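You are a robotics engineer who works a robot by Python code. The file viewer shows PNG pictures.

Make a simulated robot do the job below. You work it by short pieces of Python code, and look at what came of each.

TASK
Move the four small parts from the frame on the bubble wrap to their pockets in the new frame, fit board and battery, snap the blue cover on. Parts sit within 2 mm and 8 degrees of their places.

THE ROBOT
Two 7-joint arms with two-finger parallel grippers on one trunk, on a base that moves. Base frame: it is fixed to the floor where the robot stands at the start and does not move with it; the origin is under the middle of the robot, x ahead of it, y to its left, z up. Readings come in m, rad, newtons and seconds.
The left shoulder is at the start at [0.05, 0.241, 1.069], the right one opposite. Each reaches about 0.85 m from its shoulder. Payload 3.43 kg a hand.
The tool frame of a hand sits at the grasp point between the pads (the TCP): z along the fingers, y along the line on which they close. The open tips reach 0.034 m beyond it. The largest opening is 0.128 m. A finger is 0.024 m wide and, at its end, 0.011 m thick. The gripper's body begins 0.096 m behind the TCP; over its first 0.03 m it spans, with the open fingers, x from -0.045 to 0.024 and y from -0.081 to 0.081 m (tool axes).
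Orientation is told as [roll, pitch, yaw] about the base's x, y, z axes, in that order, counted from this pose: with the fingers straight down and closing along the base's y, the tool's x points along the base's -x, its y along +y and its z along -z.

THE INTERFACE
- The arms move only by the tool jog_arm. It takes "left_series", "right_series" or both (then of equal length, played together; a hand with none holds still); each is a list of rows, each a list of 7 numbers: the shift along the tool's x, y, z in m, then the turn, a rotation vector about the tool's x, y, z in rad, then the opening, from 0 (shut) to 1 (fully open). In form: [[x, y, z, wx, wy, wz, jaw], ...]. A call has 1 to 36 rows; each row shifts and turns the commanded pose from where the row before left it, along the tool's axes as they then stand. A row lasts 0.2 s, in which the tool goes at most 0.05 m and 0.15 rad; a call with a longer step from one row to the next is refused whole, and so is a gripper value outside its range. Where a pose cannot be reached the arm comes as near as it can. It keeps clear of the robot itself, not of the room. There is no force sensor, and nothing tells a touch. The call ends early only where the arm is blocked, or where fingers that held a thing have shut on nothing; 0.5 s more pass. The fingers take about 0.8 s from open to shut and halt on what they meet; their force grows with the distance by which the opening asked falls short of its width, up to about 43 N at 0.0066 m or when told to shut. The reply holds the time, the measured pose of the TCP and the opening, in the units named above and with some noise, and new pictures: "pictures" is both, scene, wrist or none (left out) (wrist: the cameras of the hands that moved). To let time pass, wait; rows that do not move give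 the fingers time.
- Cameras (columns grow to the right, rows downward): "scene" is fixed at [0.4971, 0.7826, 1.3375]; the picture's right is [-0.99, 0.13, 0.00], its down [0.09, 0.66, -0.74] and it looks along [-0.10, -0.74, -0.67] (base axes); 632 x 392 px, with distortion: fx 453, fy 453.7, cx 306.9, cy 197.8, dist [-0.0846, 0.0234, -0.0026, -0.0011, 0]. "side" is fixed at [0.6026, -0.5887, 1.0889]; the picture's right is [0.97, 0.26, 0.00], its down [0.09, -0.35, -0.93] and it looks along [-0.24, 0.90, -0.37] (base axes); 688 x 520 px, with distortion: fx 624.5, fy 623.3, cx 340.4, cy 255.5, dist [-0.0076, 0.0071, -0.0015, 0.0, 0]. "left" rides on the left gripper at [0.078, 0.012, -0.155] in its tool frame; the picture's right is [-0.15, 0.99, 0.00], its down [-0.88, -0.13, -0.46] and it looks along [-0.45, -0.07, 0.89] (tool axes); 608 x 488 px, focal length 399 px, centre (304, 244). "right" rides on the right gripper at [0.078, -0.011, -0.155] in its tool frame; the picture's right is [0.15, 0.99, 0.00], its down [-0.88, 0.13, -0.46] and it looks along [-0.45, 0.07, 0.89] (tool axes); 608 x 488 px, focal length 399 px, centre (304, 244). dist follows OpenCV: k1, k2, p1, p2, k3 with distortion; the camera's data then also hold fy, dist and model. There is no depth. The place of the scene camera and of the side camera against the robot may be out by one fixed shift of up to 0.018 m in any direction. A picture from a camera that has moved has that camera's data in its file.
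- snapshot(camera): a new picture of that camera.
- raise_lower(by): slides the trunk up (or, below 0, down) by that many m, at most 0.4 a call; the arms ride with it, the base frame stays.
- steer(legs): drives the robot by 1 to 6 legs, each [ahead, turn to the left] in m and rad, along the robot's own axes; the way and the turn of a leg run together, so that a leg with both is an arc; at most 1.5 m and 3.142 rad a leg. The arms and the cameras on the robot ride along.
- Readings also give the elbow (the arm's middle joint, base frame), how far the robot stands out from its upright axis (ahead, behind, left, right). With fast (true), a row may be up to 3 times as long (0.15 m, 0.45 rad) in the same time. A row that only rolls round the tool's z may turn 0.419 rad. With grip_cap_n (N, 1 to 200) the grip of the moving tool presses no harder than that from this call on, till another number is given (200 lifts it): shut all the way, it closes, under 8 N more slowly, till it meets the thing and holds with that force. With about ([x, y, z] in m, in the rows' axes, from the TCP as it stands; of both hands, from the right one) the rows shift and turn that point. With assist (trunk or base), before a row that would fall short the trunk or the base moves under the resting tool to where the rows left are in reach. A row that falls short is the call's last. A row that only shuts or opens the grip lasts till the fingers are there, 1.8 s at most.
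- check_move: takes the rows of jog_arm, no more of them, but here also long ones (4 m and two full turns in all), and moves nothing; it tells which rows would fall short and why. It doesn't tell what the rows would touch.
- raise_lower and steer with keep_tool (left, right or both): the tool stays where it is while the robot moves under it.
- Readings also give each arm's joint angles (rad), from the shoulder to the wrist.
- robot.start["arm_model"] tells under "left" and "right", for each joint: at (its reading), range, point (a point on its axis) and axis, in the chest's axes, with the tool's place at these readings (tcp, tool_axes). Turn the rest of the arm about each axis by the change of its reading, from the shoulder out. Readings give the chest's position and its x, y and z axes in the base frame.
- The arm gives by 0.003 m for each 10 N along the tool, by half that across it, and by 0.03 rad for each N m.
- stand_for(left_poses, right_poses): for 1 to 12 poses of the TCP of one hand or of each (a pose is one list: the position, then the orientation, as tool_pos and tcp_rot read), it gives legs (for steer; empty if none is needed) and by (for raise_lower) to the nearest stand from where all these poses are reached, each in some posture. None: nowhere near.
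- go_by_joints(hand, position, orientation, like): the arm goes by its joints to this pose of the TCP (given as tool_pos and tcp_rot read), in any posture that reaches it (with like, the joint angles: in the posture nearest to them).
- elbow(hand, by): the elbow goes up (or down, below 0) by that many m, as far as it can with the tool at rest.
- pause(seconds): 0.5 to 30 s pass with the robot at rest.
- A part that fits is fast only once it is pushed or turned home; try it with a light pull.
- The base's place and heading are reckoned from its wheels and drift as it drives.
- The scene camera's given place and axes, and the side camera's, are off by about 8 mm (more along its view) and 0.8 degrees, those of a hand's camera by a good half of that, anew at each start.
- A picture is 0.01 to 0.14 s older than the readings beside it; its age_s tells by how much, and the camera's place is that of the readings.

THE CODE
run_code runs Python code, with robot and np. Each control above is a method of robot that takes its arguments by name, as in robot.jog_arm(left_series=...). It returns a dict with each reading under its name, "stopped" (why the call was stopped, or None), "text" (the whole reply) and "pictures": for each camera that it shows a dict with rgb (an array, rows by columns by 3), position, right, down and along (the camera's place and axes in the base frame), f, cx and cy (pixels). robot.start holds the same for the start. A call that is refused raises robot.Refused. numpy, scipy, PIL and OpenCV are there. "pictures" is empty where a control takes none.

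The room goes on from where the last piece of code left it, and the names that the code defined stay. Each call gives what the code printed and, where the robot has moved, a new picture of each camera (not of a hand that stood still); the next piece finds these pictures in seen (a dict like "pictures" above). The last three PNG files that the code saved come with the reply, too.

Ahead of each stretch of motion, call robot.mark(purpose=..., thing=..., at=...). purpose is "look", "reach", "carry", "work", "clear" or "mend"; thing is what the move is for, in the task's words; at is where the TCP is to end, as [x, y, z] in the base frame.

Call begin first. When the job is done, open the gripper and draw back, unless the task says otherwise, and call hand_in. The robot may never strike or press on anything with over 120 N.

Request:
begin()

```text
The code runs in /workdir/runs/start0.
time: 0.0
left_tool_pos: [0.4099, 0.4519, 0.9581]
left_tcp_rot: [-0.001, 0.0, 0.002]
left_finger_gap: 0.1281
left_joint angles: [-0.386, 1.99, 0.468, 1.686, 1.96, -1.573, 0.291]
left_elbow: [0.1174, 0.5229, 1.1858]
right_tool_pos: [0.3683, 0.0555, 1.0396]
right_tcp_rot: [0.002, 0.0, -0.003]
right_finger_gap: 0.1282
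right_joint angles: [1.906, 0.016, -1.278, 1.457, -1.255, 1.888, -1.599]
right_elbow: [0.3402, -0.2244, 1.1751]
trunk travel left (down, up): [-0.24, 0.161]
robot x, y, heading: [-0.0017, -0.0006, -0.002]
stands out: [0.455, 0.28, 0.588, 0.297]
chest position: [-0.0005, 0.0005, 1.069]
chest axes: [[1.0, 0.0, 0.0], [0.0, 1.0, 0.0], [0.0, 0.0, 1.0]]
at 0 s; pictures: scene, right, left, side
```

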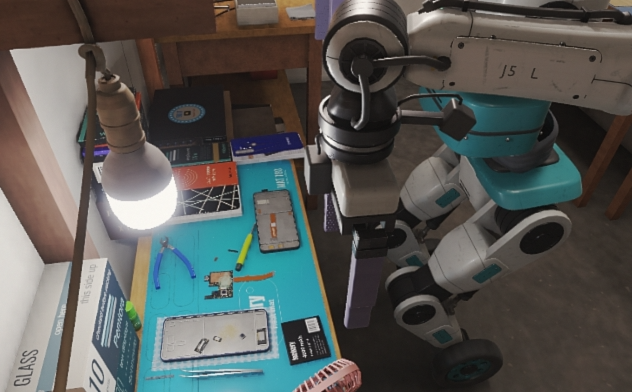

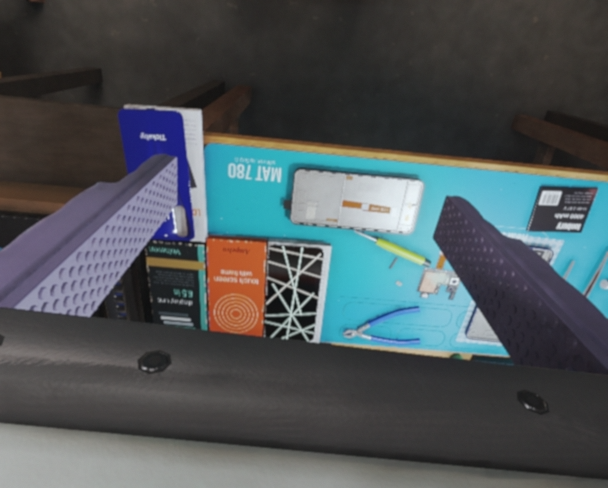

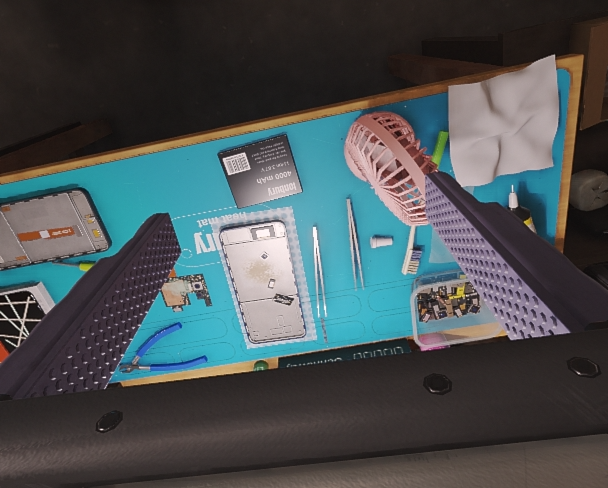

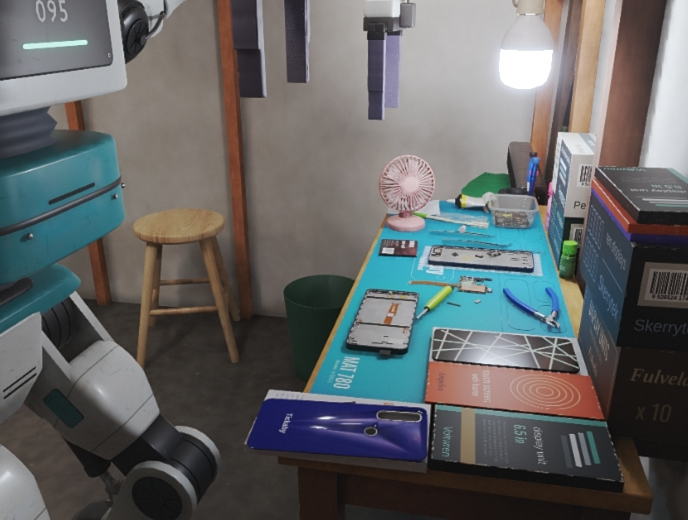

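```python
import cv2, os
from PIL import Image
print(robot.start.keys())
print(robot.start['text'])
for k,v in robot.start['pictures'].items():
    print(k,{a:(b if a!='rgb' else b.shape) for a,b in v.items()})
print(robot.start['arm_model'])
def crop(p,box,s,name):
    im=p['rgb'] if isinstance(p,dict) else p
    x0,y0,x1,y1=box
    c=cv2.resize(np.ascontiguousarray(im[y0:y1,x0:x1]),None,fx=s,fy=s,interpolation=cv2.INTER_CUBIC)
    Image.fromarray(c).save(name)
P=robot.start['pictures']
crop(P['scene'],(130,120,350,392),4,'a.png')
crop(P['side'],(230,200,630,500),3,'b.png')
crop(P['left'],(0,120,360,380),3.5,'c.png')
print([m for m in dir(robot) if not m.startswith('_')])
```

```text
dict_keys(['stopped', 'text', 'time', 'left_tool_pos', 'left_tcp_rot', 'left_finger_gap', 'left_joint angles', 'left_elbow', 'right_tool_pos', 'right_tcp_rot', 'right_finger_gap', 'right_joint angles', 'right_elbow', 'trunk travel left (down, up)', 'robot x, y, heading', 'stands out', 'chest position', 'chest axes', 'pictures', 'arm_model'])
time: 0.0
left_tool_pos: [0.4099, 0.4519, 0.9581]
left_tcp_rot: [-0.001, 0.0, 0.002]
left_finger_gap: 0.1281
left_joint angles: [-0.386, 1.99, 0.468, 1.686, 1.96, -1.573, 0.291]
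left_elbow: [0.1174, 0.5229, 1.1858]
right_tool_pos: [0.3683, 0.0555, 1.0396]
right_tcp_rot: [0.002, 0.0, -0.003]
right_finger_gap: 0.1282
right_joint angles: [1.906, 0.016, -1.278, 1.457, -1.255, 1.888, -1.599]
right_elbow: [0.3402, -0.2244, 1.1751]
trunk travel left (down, up): [-0.24, 0.161]
robot x, y, heading: [-0.0017, -0.0006, -0.002]
stands out: [0.455, 0.28, 0.588, 0.297]
chest position: [-0.0005, 0.0005, 1.069]
chest axes: [[1.0, 0.0, 0.0], [0.0, 1.0, 0.0], [0.0, 0.0, 1.0]]
scene {'position': array([0.4971, 0.7826, 1.3375]), 'right': array([-0.9918,  0.1281,  0.    ]), 'down': array([ 0.0858,  0.664 , -0.7428]), 'along': array([-0.0952, -0.7367, -0.6695]), 'f': 453.0, 'cx': 306.9, 'cy': 197.8, 'fy': 453.7, 'dist': array([-0.0846,  0.0234, -0.0026, -0.0011,  0.    ]), 'model': 'radial', 'age_s': 0.04, 'rgb': (392, 632, 3)}
right {'position': array([0.29  , 0.0429, 1.1956]), 'right': array([-0.1444,  0.9895,  0.0017]), 'down': array([0.8804, 0.1278, 0.4567]), 'along': array([ 0.4517,  0.0675, -0.8896]), 'f': 399.0, 'cx': 304.0, 'cy': 244.0, 'age_s': 0.031, 'rgb': (488, 608, 3)}
left {'position': array([0.331 , 0.465 , 1.1126]), 'right': array([ 1.457e-01,  9.894e-01, -7.000e-04]), 'down': array([ 0.8812, -0.1295,  0.4549]), 'along': array([ 0.4499, -0.0668, -0.8906]), 'f': 399.0, 'cx': 304.0, 'cy': 244.0, 'age_s': 0.019, 'rgb': (488, 608, 3)}
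side {'position': array([ 0.6026, -0.5887,  1.0889]), 'right': array([0.9659, 0.2591, 0.    ]), 'down': array([ 0.0946, -0.3527, -0.931 ]), 'along': array([-0.2412,  0.8992, -0.3651]), 'f': 624.5, 'cx': 340.4, 'cy': 255.5, 'fy': 623.3, 'dist': array([-0.0076,  0.0071, -0.0015,  0.    ,  0.    ]), 'model': 'radial', 'age_s': 0.037, 'rgb': (520, 688, 3)}
{'left': {'at': [-0.38642, 1.98968, 0.4681, 1.68512, 1.95966, -1.57289, 0.29147], 'range': [[-1.15192, 2.96706], [-0.40143, 2.56563], [-2.56563, 2.56563], [0.03491, 2.51327], [-2.86234, 2.86234], [-2.00713, 2.00713], [-3.00197, 3.00197]], 'point': [[0.05, 0.1767, 0.0], [0.05, 0.2411, 0.0], [0.0643, 0.3261, 0.035], [0.1171, 0.5207, 0.1177], [0.2144, 0.5109, 0.1255], [0.4099, 0.4525, 0.1259], [0.4099, 0.4525, 0.0709]], 'axis': [[0.0, -1.0, 0.0], [0.9263, 0.0, -0.3768], [-0.1532, -0.9136, -0.3767], [0.1106, 0.3629, -0.9252], [-0.9581, 0.2866, -0.0022], [-0.2866, -0.9581, -0.0004], [-0.0002, -0.0003, 1.0]], 'slides': [False, False, False, False, False, False, False], 'tcp': [0.4099, 0.4525, -0.1101], 'tool_axes': [[-1.0, -0.0009, -0.0002], [-0.0009, 1.0, 0.0003], [0.0002, 0.0003, -1.0]]}, 'right': {'at': [1.9059, 0.01641, -1.27828, 1.45718, -1.25507, 1.88792, -1.59872], 'range': [[-1.15192, 2.96706], [-0.40143, 2.56563], [-2.56563, 2.56563], [0.03491, 2.51327], [-2.86234, 2.86234], [-2.00713, 2.00713], [-3.00197, 3.00197]], 'point': [[0.05, -0.1768, 0.0], [0.05, -0.2412, 0.0], [0.1378, -0.2427, 0.0306], [0.3411, -0.2271, 0.1075], [0.3627, -0.1384, 0.1434], [0.3683, 0.0552, 0.2073], [0.3683, 0.0553, 0.1523]], 'axis': [[0.0, -1.0, 0.0], [0.3288, 0.0, -0.9444], [0.9443, -0.0164, 0.3288], [-0.3193, -0.2884, 0.9027], [0.0275, 0.9494, 0.313], [-0.9996, 0.029, -0.0003], [0.0003, 0.0011, -1.0]], 'slides': [False, False, False, False,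 False, False, False], 'tcp': [0.3684, 0.0555, -0.0287], 'tool_axes': [[-1.0, 0.0012, -0.0003], [0.0012, 1.0, 0.0011], [0.0003, 0.0011, -1.0]]}}
['Refused', 'start']
at 0 s; pictures: a.png, b.png, c.png
```

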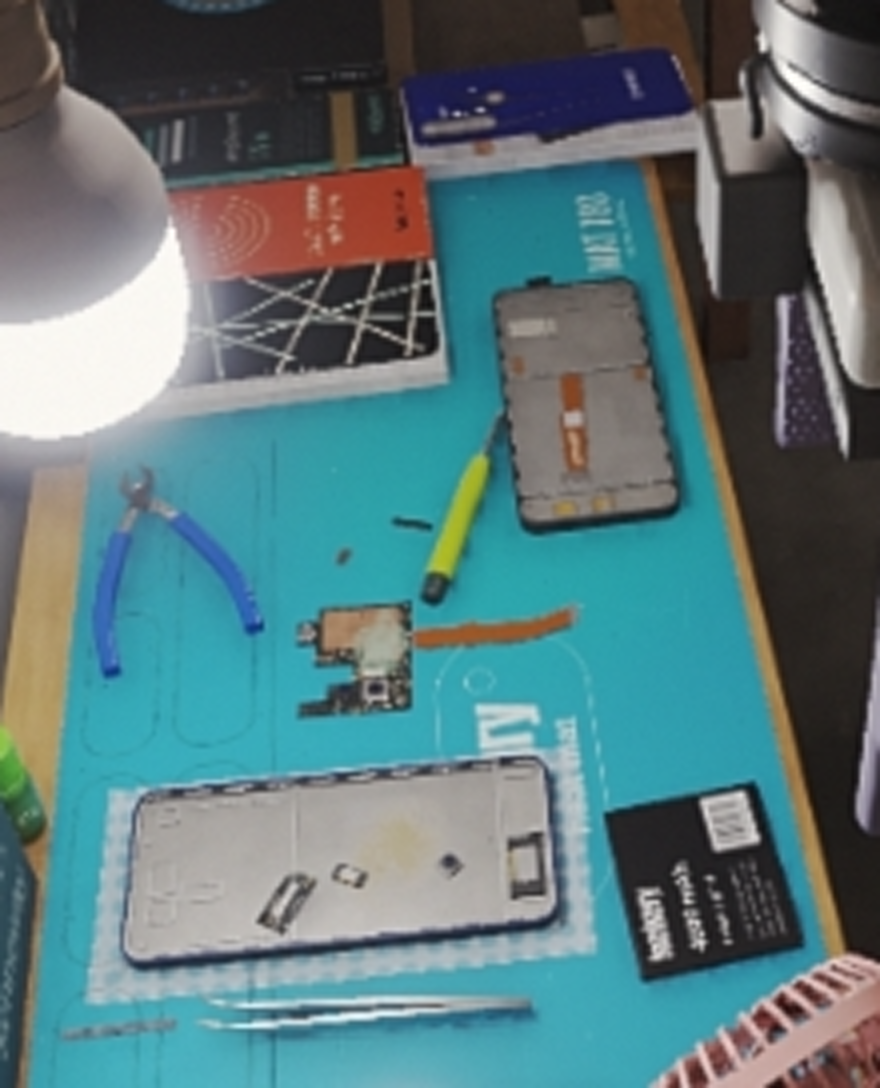

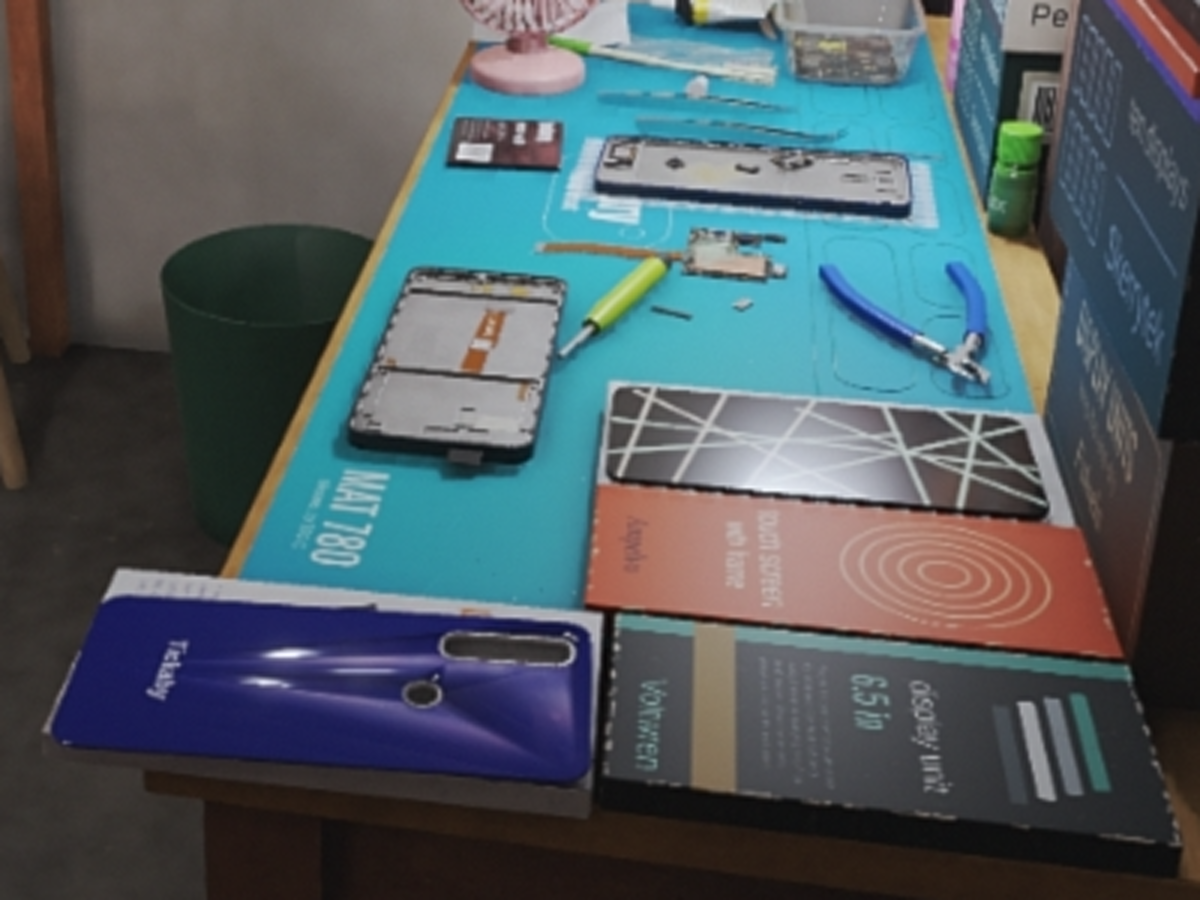

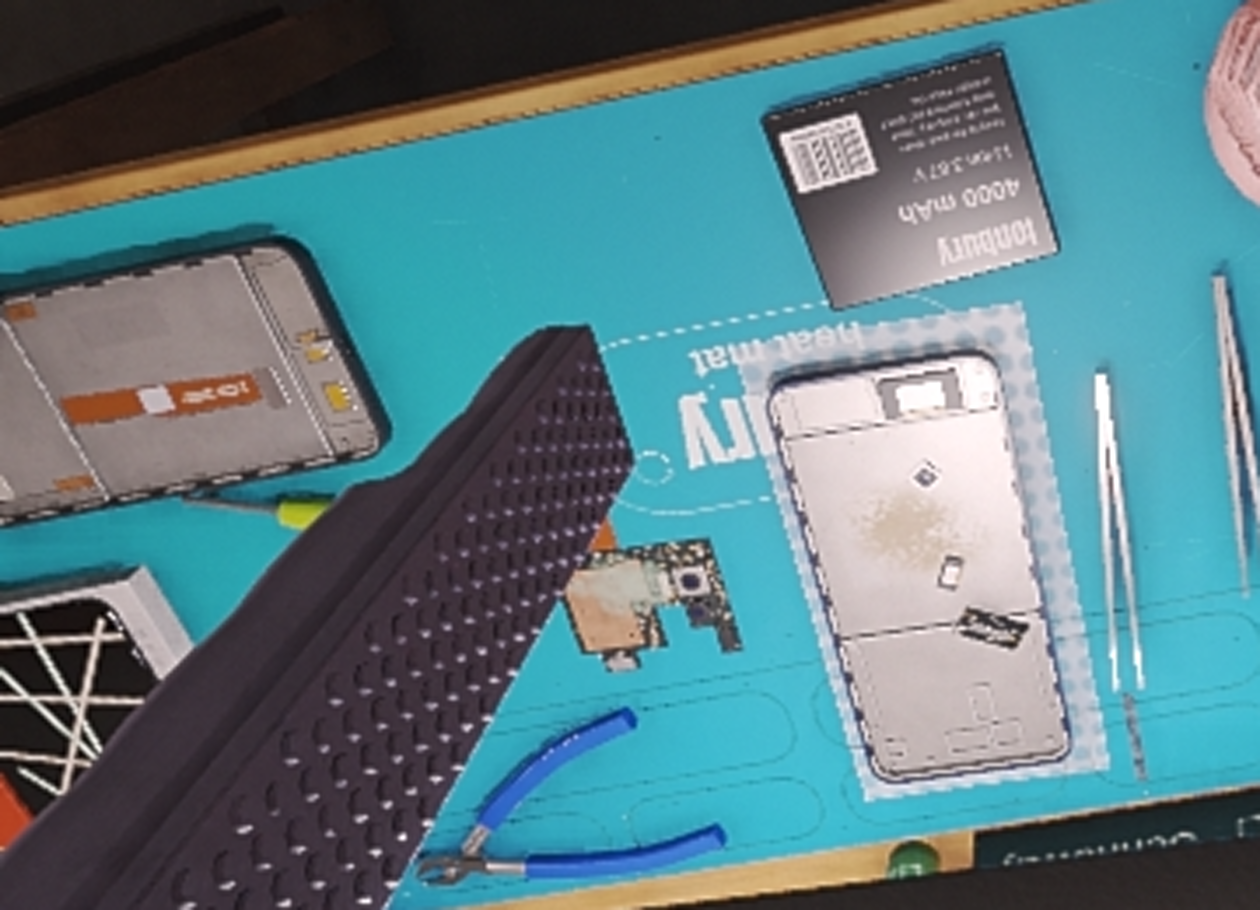

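```python
from scipy.spatial.transform import Rotation as Rot
def avg(cam,n=8):
    ims=[];ps=[]
    for i in range(n):
        r=robot.snapshot(camera=cam); p=r['pictures'][cam]; ims.append(p['rgb'].astype(np.float32)); ps.append(p)
    q=dict(ps[-1]); q['rgbf']=np.mean(ims,0); q['rgb']=np.clip(q['rgbf']+.5,0,255).astype(np.uint8)
    for k in ['position','right','down','along']: q[k]=np.mean([p[k] for p in ps],0)
    q['all']=ps; q['r']=r
    return q
A0={c:avg(c,8) for c in ['scene','side','left','right']}
print(A0['left']['r']['text'])
for c in A0: print(c, np.std([p['position'] for p in A0[c]['all']],0), np.std([p['along'] for p in A0[c]['all']],0), np.std([p['rgb'].astype(float) for p in A0[c]['all']],0).mean())
crop(A0['left'],(205,205,325,355),8,'a.png')
crop(A0['right'],(270,150,440,260),7,'b.png')
crop(A0['side'],(335,275,435,365),11,'c.png')
```

```text
taken
scene [5.55111512e-17 0.00000000e+00 2.22044605e-16] [0.00000000e+00 0.00000000e+00 1.11022302e-16] 0.6913792265477652
side [1.11022302e-16 1.11022302e-16 0.00000000e+00] [2.77555756e-17 2.22044605e-16 0.00000000e+00] 0.6937796418099507
left [0.00000000e+00 5.55111512e-17 2.22044605e-16] [0.00000000e+00 1.38777878e-17 0.00000000e+00] 3.8899871893301095
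right [0. 0. 0.] [1.11022302e-16 0.00000000e+00 1.11022302e-16] 2.6910060430987484
at 0 s; pictures: a.png, b.png, c.png
```

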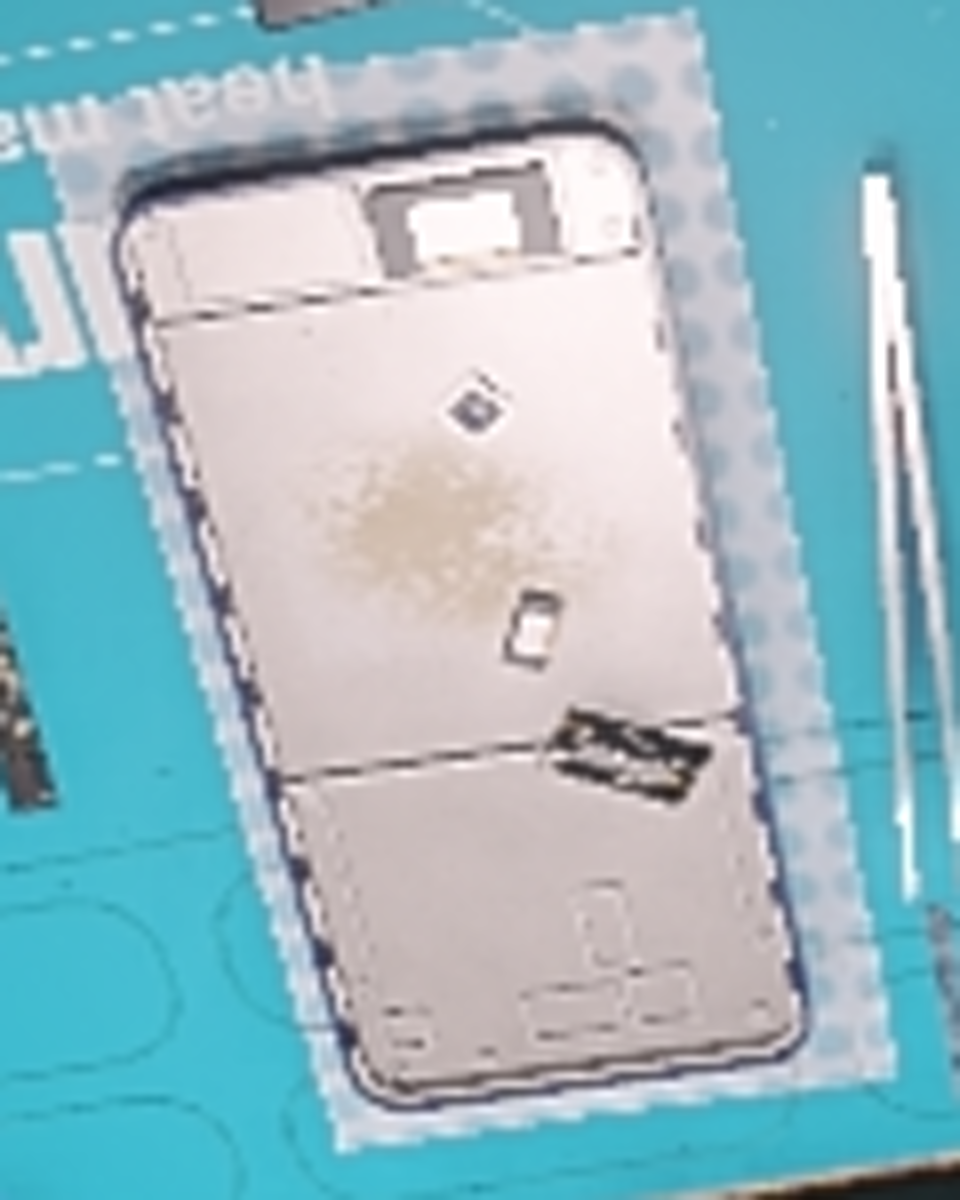

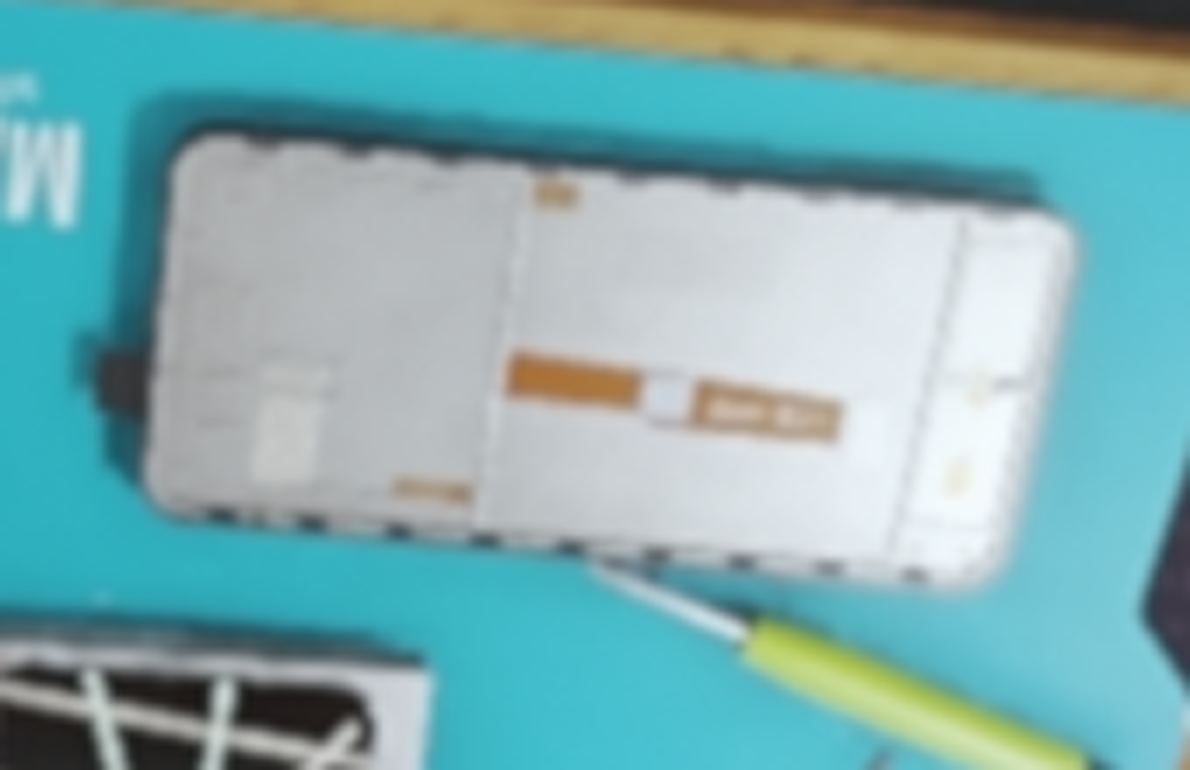

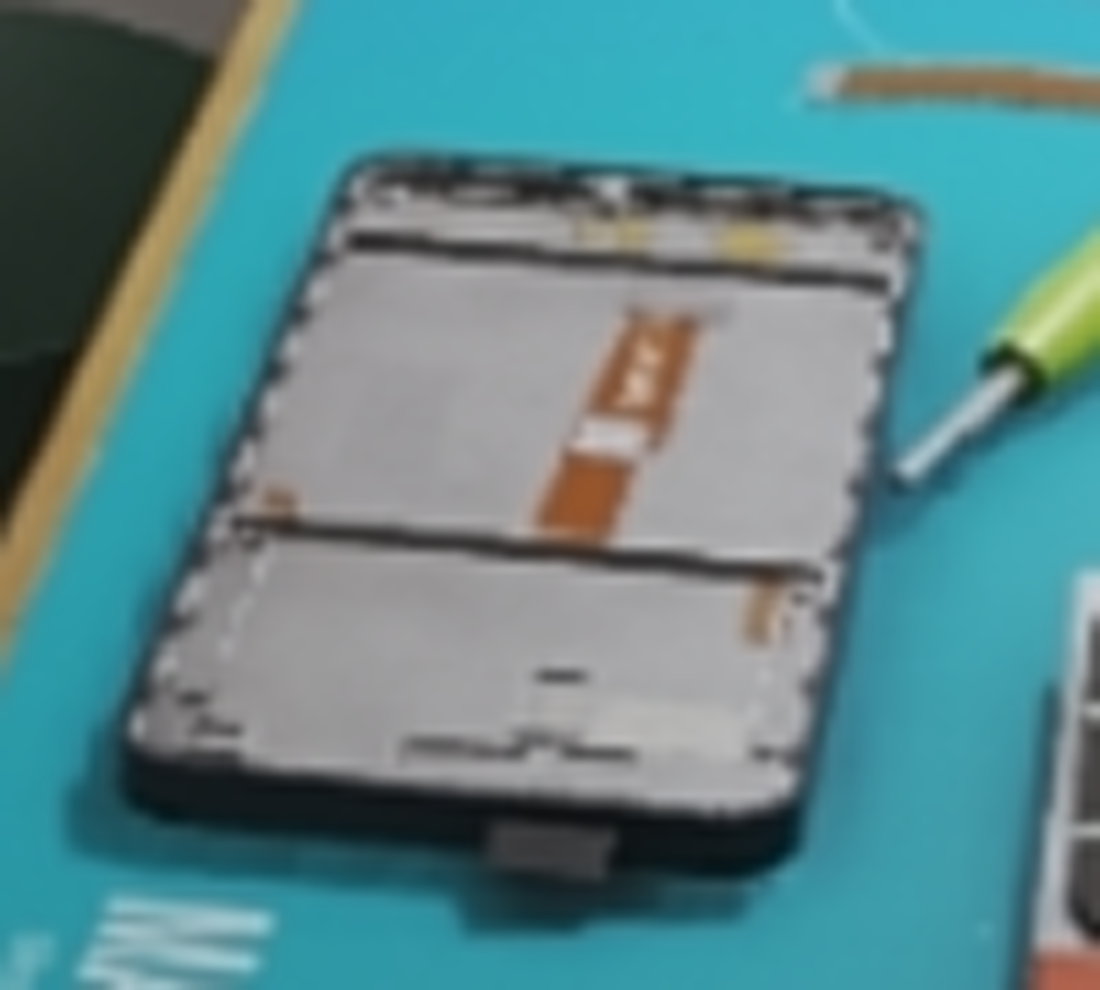

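```python
def camR(p):
    R=np.array([p['right'],p['down'],p['along']],float)
    U,_,Vt=np.linalg.svd(R); return U@Vt
def proj(p,X):
    X=np.asarray(X,float); Y=(X-np.array(p['position']))@camR(p).T
    x=Y[...,0]/Y[...,2]; y=Y[...,1]/Y[...,2]
    if 'dist' in p:
        k1,k2,p1,p2,k3=p['dist']; r2=x*x+y*y; s=1+k1*r2+k2*r2**2+k3*r2**3
        x,y=x*s+2*p1*x*y+p2*(r2+2*x*x), y*s+p1*(r2+2*y*y)+2*p2*x*y
    return np.stack([p['f']*x+p['cx'],p.get('fy',p['f'])*y+p['cy']],-1)
def ray(p,uv):
    uv=np.asarray(uv,float)
    K=np.array([[p['f'],0,p['cx']],[0,p.get('fy',p['f']),p['cy']],[0,0,1]])
    n=cv2.undistortPoints(uv.reshape(-1,1,2),K,np.array(p.get('dist',np.zeros(5)),float)).reshape(-1,2)
    d=np.c_[n,np.ones(len(n))]@camR(p); d/=np.linalg.norm(d,axis=1)[:,None]
    return d.reshape(uv.shape[:-1]+(3,))
def onz(p,uv,z):
    d=ray(p,uv); o=np.array(p['position']); return o+d*((z-o[2])/d[...,2])[...,None]
def tri(obs):
    A=np.zeros((3,3));b=np.zeros(3)
    for p,uv in obs:
        d=ray(p,uv); M=np.eye(3)-np.outer(d,d); A+=M;b+=M@np.array(p['position'])
    X=np.linalg.solve(A,b); return X,[np.round(proj(p,X)-np.array(uv),1) for p,uv in obs]
def gcrop(p,box,s,name=None,step=10,interp=cv2.INTER_CUBIC,pts=None,gamma=1,lines=None):
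    im=p['rgb']; x0,y0,x1,y1=box
    c=cv2.resize(np.ascontiguousarray(im[y0:y1,x0:x1]),None,fx=s,fy=s,interpolation=interp)
    if gamma!=1: c=(255*(c/255.)**gamma).astype(np.uint8)
    for x in range((x0//step+1)*step,x1,step):
        X=int((x-x0+.5)*s); cv2.line(c,(X,0),(X,10),(255,255,0),1); cv2.putText(c,str(x),(X-12,22),0,.4,(255,255,0),1)
        for y in range((y0//step+1)*step,y1,step): cv2.circle(c,(X,int((y-y0+.5)*s)),1,(255,0,0),-1)
    for y in range((y0//step+1)*step,y1,step):
        Y=int((y-y0+.5)*s); cv2.line(c,(0,Y),(10,Y),(255,255,0),1); cv2.putText(c,str(y),(12,Y+4),0,.4,(255,255,0),1)
    T=lambda q:(int(round((q[0]-x0+.5)*s-.5)),int(round((q[1]-y0+.5)*s-.5)))
    if pts is not None:
        for q in pts: cv2.drawMarker(c,T(q),(0,255,0),cv2.MARKER_CROSS,12,1)
    if lines is not None:
        for L in lines:
            cv2.polylines(c,[np.array([T(q) for q in L])],True,(0,255,0),1)
    if name: Image.fromarray(c).save(name)
    return c
gcrop(A0['left'],(130,120,380,380),5,'a.png')
gcrop(A0['scene'],(140,180,340,390),6,'b.png')
gcrop(A0['side'],(330,220,580,400),6,'c.png')
```

```text
at 0 s; pictures: a.png, b.png, c.png
```

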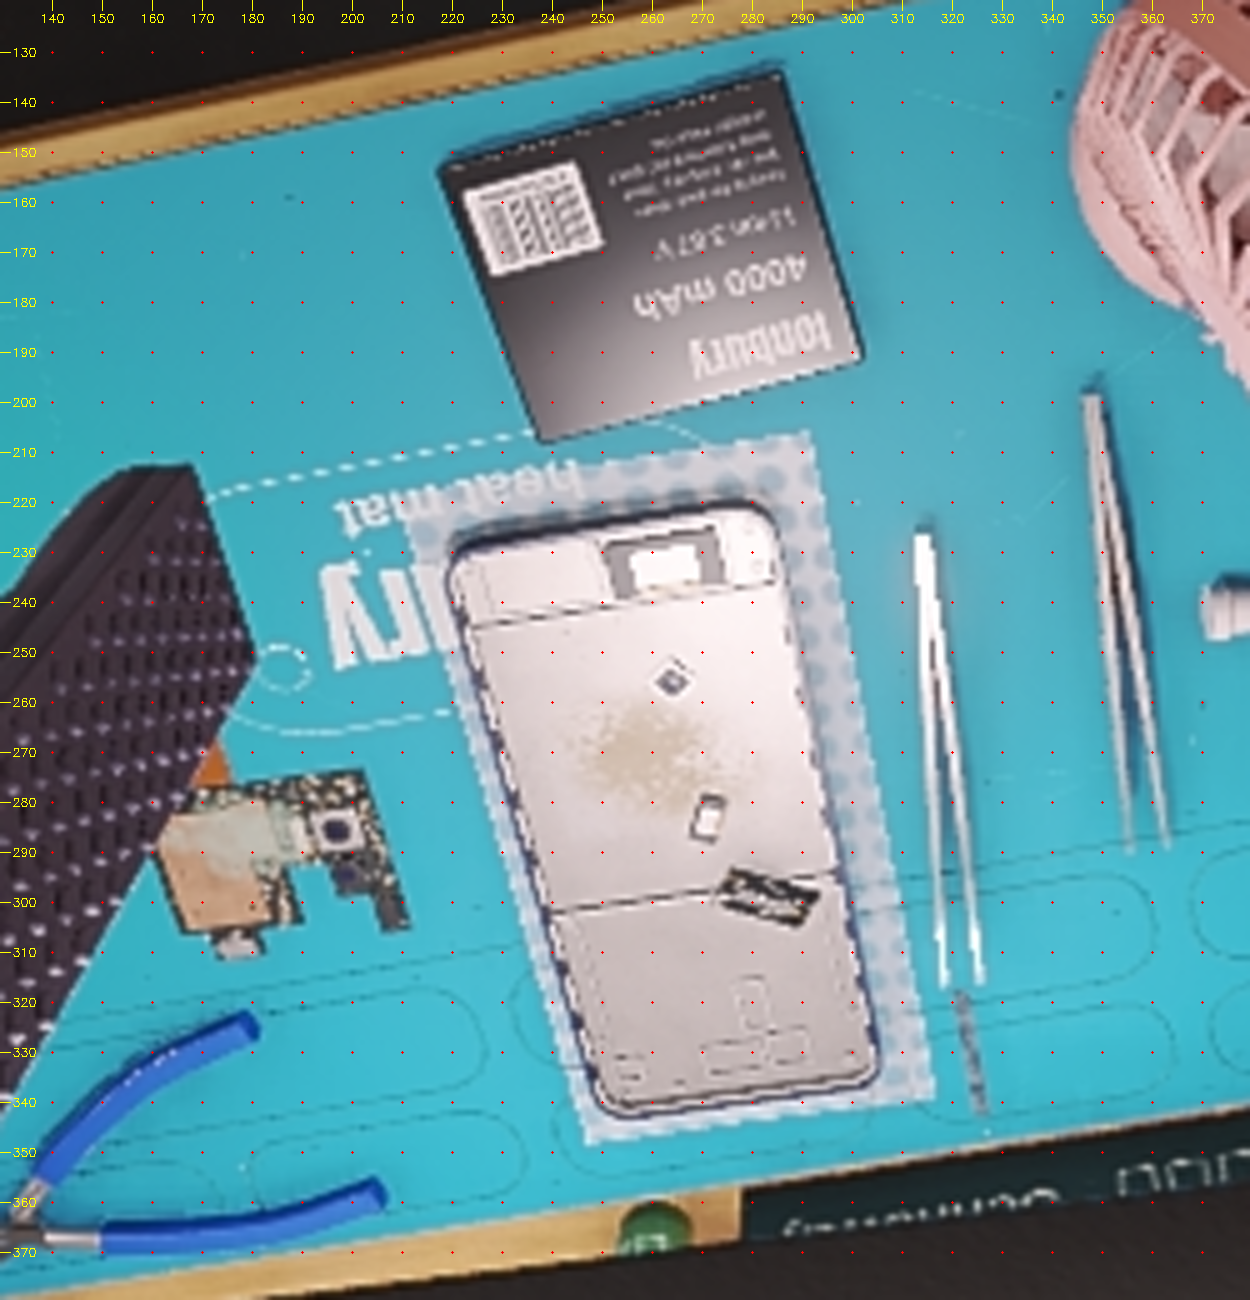

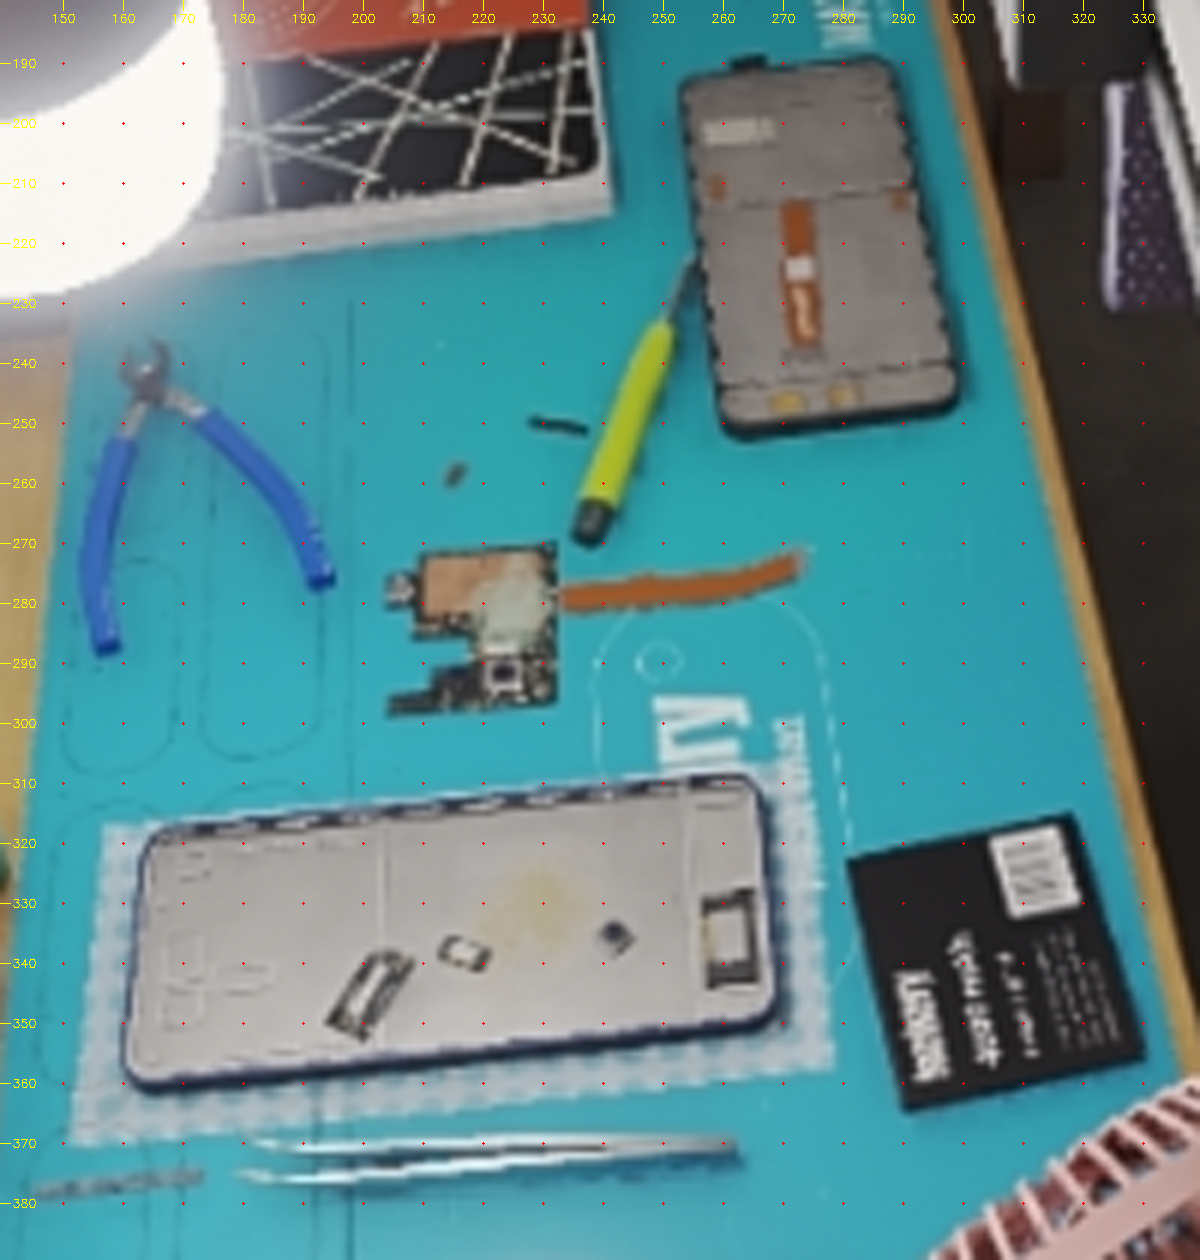

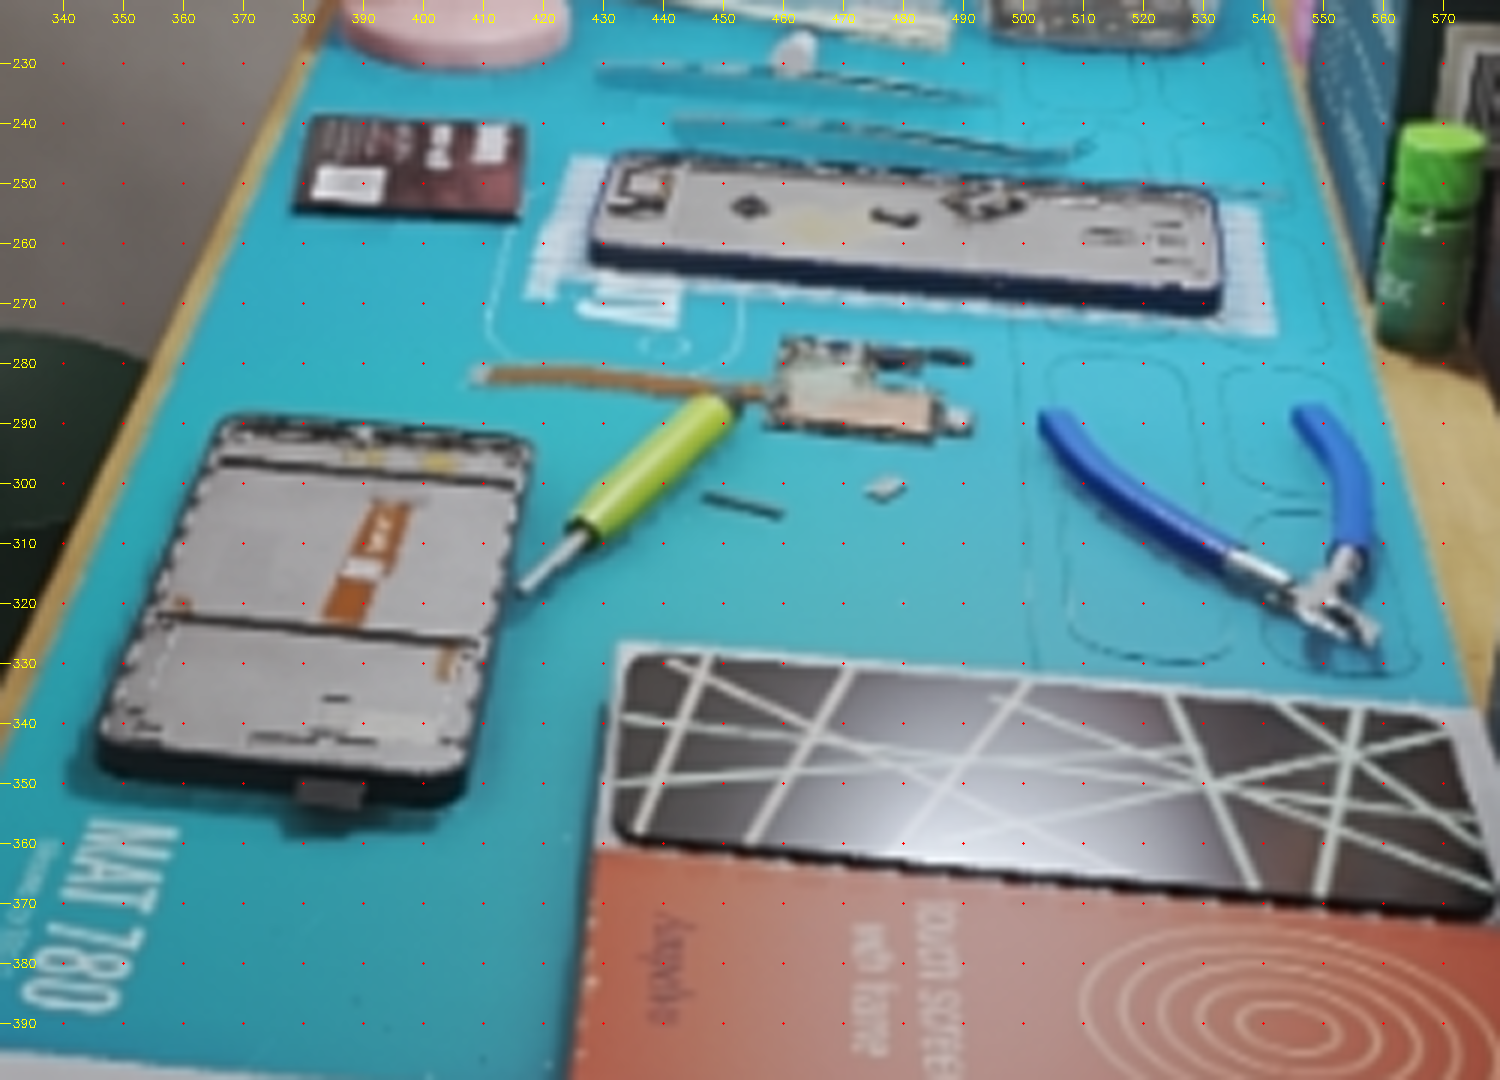

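```python
L,S,D,Rr=A0['left'],A0['scene'],A0['side'],A0['right']
F={
'batt_a':[(L,(217.7,153.5)),(S,(318,315)),(D,(378.5,253.3))],
'batt_b':[(L,(286,134.5)),(S,(330.3,355)),(D,(381.5,238.7))],
'batt_c':[(L,(302,191.5)),(S,(290,364)),(D,(417,240))],
'batt_d':[(L,(237.5,208)),(S,(280.5,322.5)),(D,(416,255))],
'circle':[(L,(186,253)),(S,(249.3,289.5)),(D,(440,277))],
'wrap1':[(L,(291.5,206)),(S,(278.5,357.3)),(D,(424.8,245.2))],
'wrap2':[(L,(316.5,339.5)),(S,(151,370.3)),(D,(539,253.7))],
'wrap3':[(L,(246.7,348.5)),(S,(156.7,317)),(D,(542.5,275.3))],
'cam':[(L,(264,255.7)),(S,(241.7,335)),(D,(454.3,253.2))],
'ear':[(L,(271,283.3)),(S,(216.7,338.2)),(D,(478.5,254.8))],
}
for k,o in F.items(): print(k,*tri(o))
gcrop(A0['left'],(0,170,150,380),6,'a.png')
gcrop(A0['right'],(100,90,350,350),5,'b.png')
gcrop(A0['right'],(330,150,608,370),5,'c.png')
```

```text
batt_a [0.41913983 0.36728181 0.70895515] [array([ 4.1, -1.2]), array([ 3.6, -4.1]), array([4.1, 1.7])]
batt_b [0.41038705 0.43951244 0.70824823] [array([ 4.6, -1.6]), array([ 4.1, -4.8]), array([4.3, 2. ])]
batt_c [0.4722715  0.44703505 0.70931285] [array([ 4.9, -0.8]), array([ 4.6, -4.8]), array([4.2, 1.8])]
batt_d [0.48061584 0.37452863 0.70978152] [array([ 4.2, -0.6]), array([ 4. , -3.9]), array([4. , 1.5])]
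circle [0.52814475 0.30193697 0.70650695] [array([ 3.5, -0.3]), array([ 3.8, -3. ]), array([3.9, 1.1])]
wrap1 [0.48818783 0.43282218 0.70647661] [array([ 4.5, -0.6]), array([ 4.7, -4.4]), array([4.3, 1.6])]
wrap2 [0.67730918 0.4356747  0.70931814] [array([4.3, 1.4]), array([ 5.7, -3.3]), array([3.6, 1.2])]
wrap3 [0.67913507 0.3424633  0.7091262 ] [array([3.8, 1.4]), array([ 4.8, -2.6]), array([3.3, 1.2])]
cam [0.54186961 0.39225345 0.71277124] [array([ 4.1, -0. ]), array([ 4.8, -3.7]), array([4.1, 1.4])]
ear [0.58046153 0.39372964 0.71316028] [array([4.4, 0.7]), array([ 5. , -3.6]), array([3.8, 1.4])]
at 0 s; pictures: a.png, b.png, c.png
```

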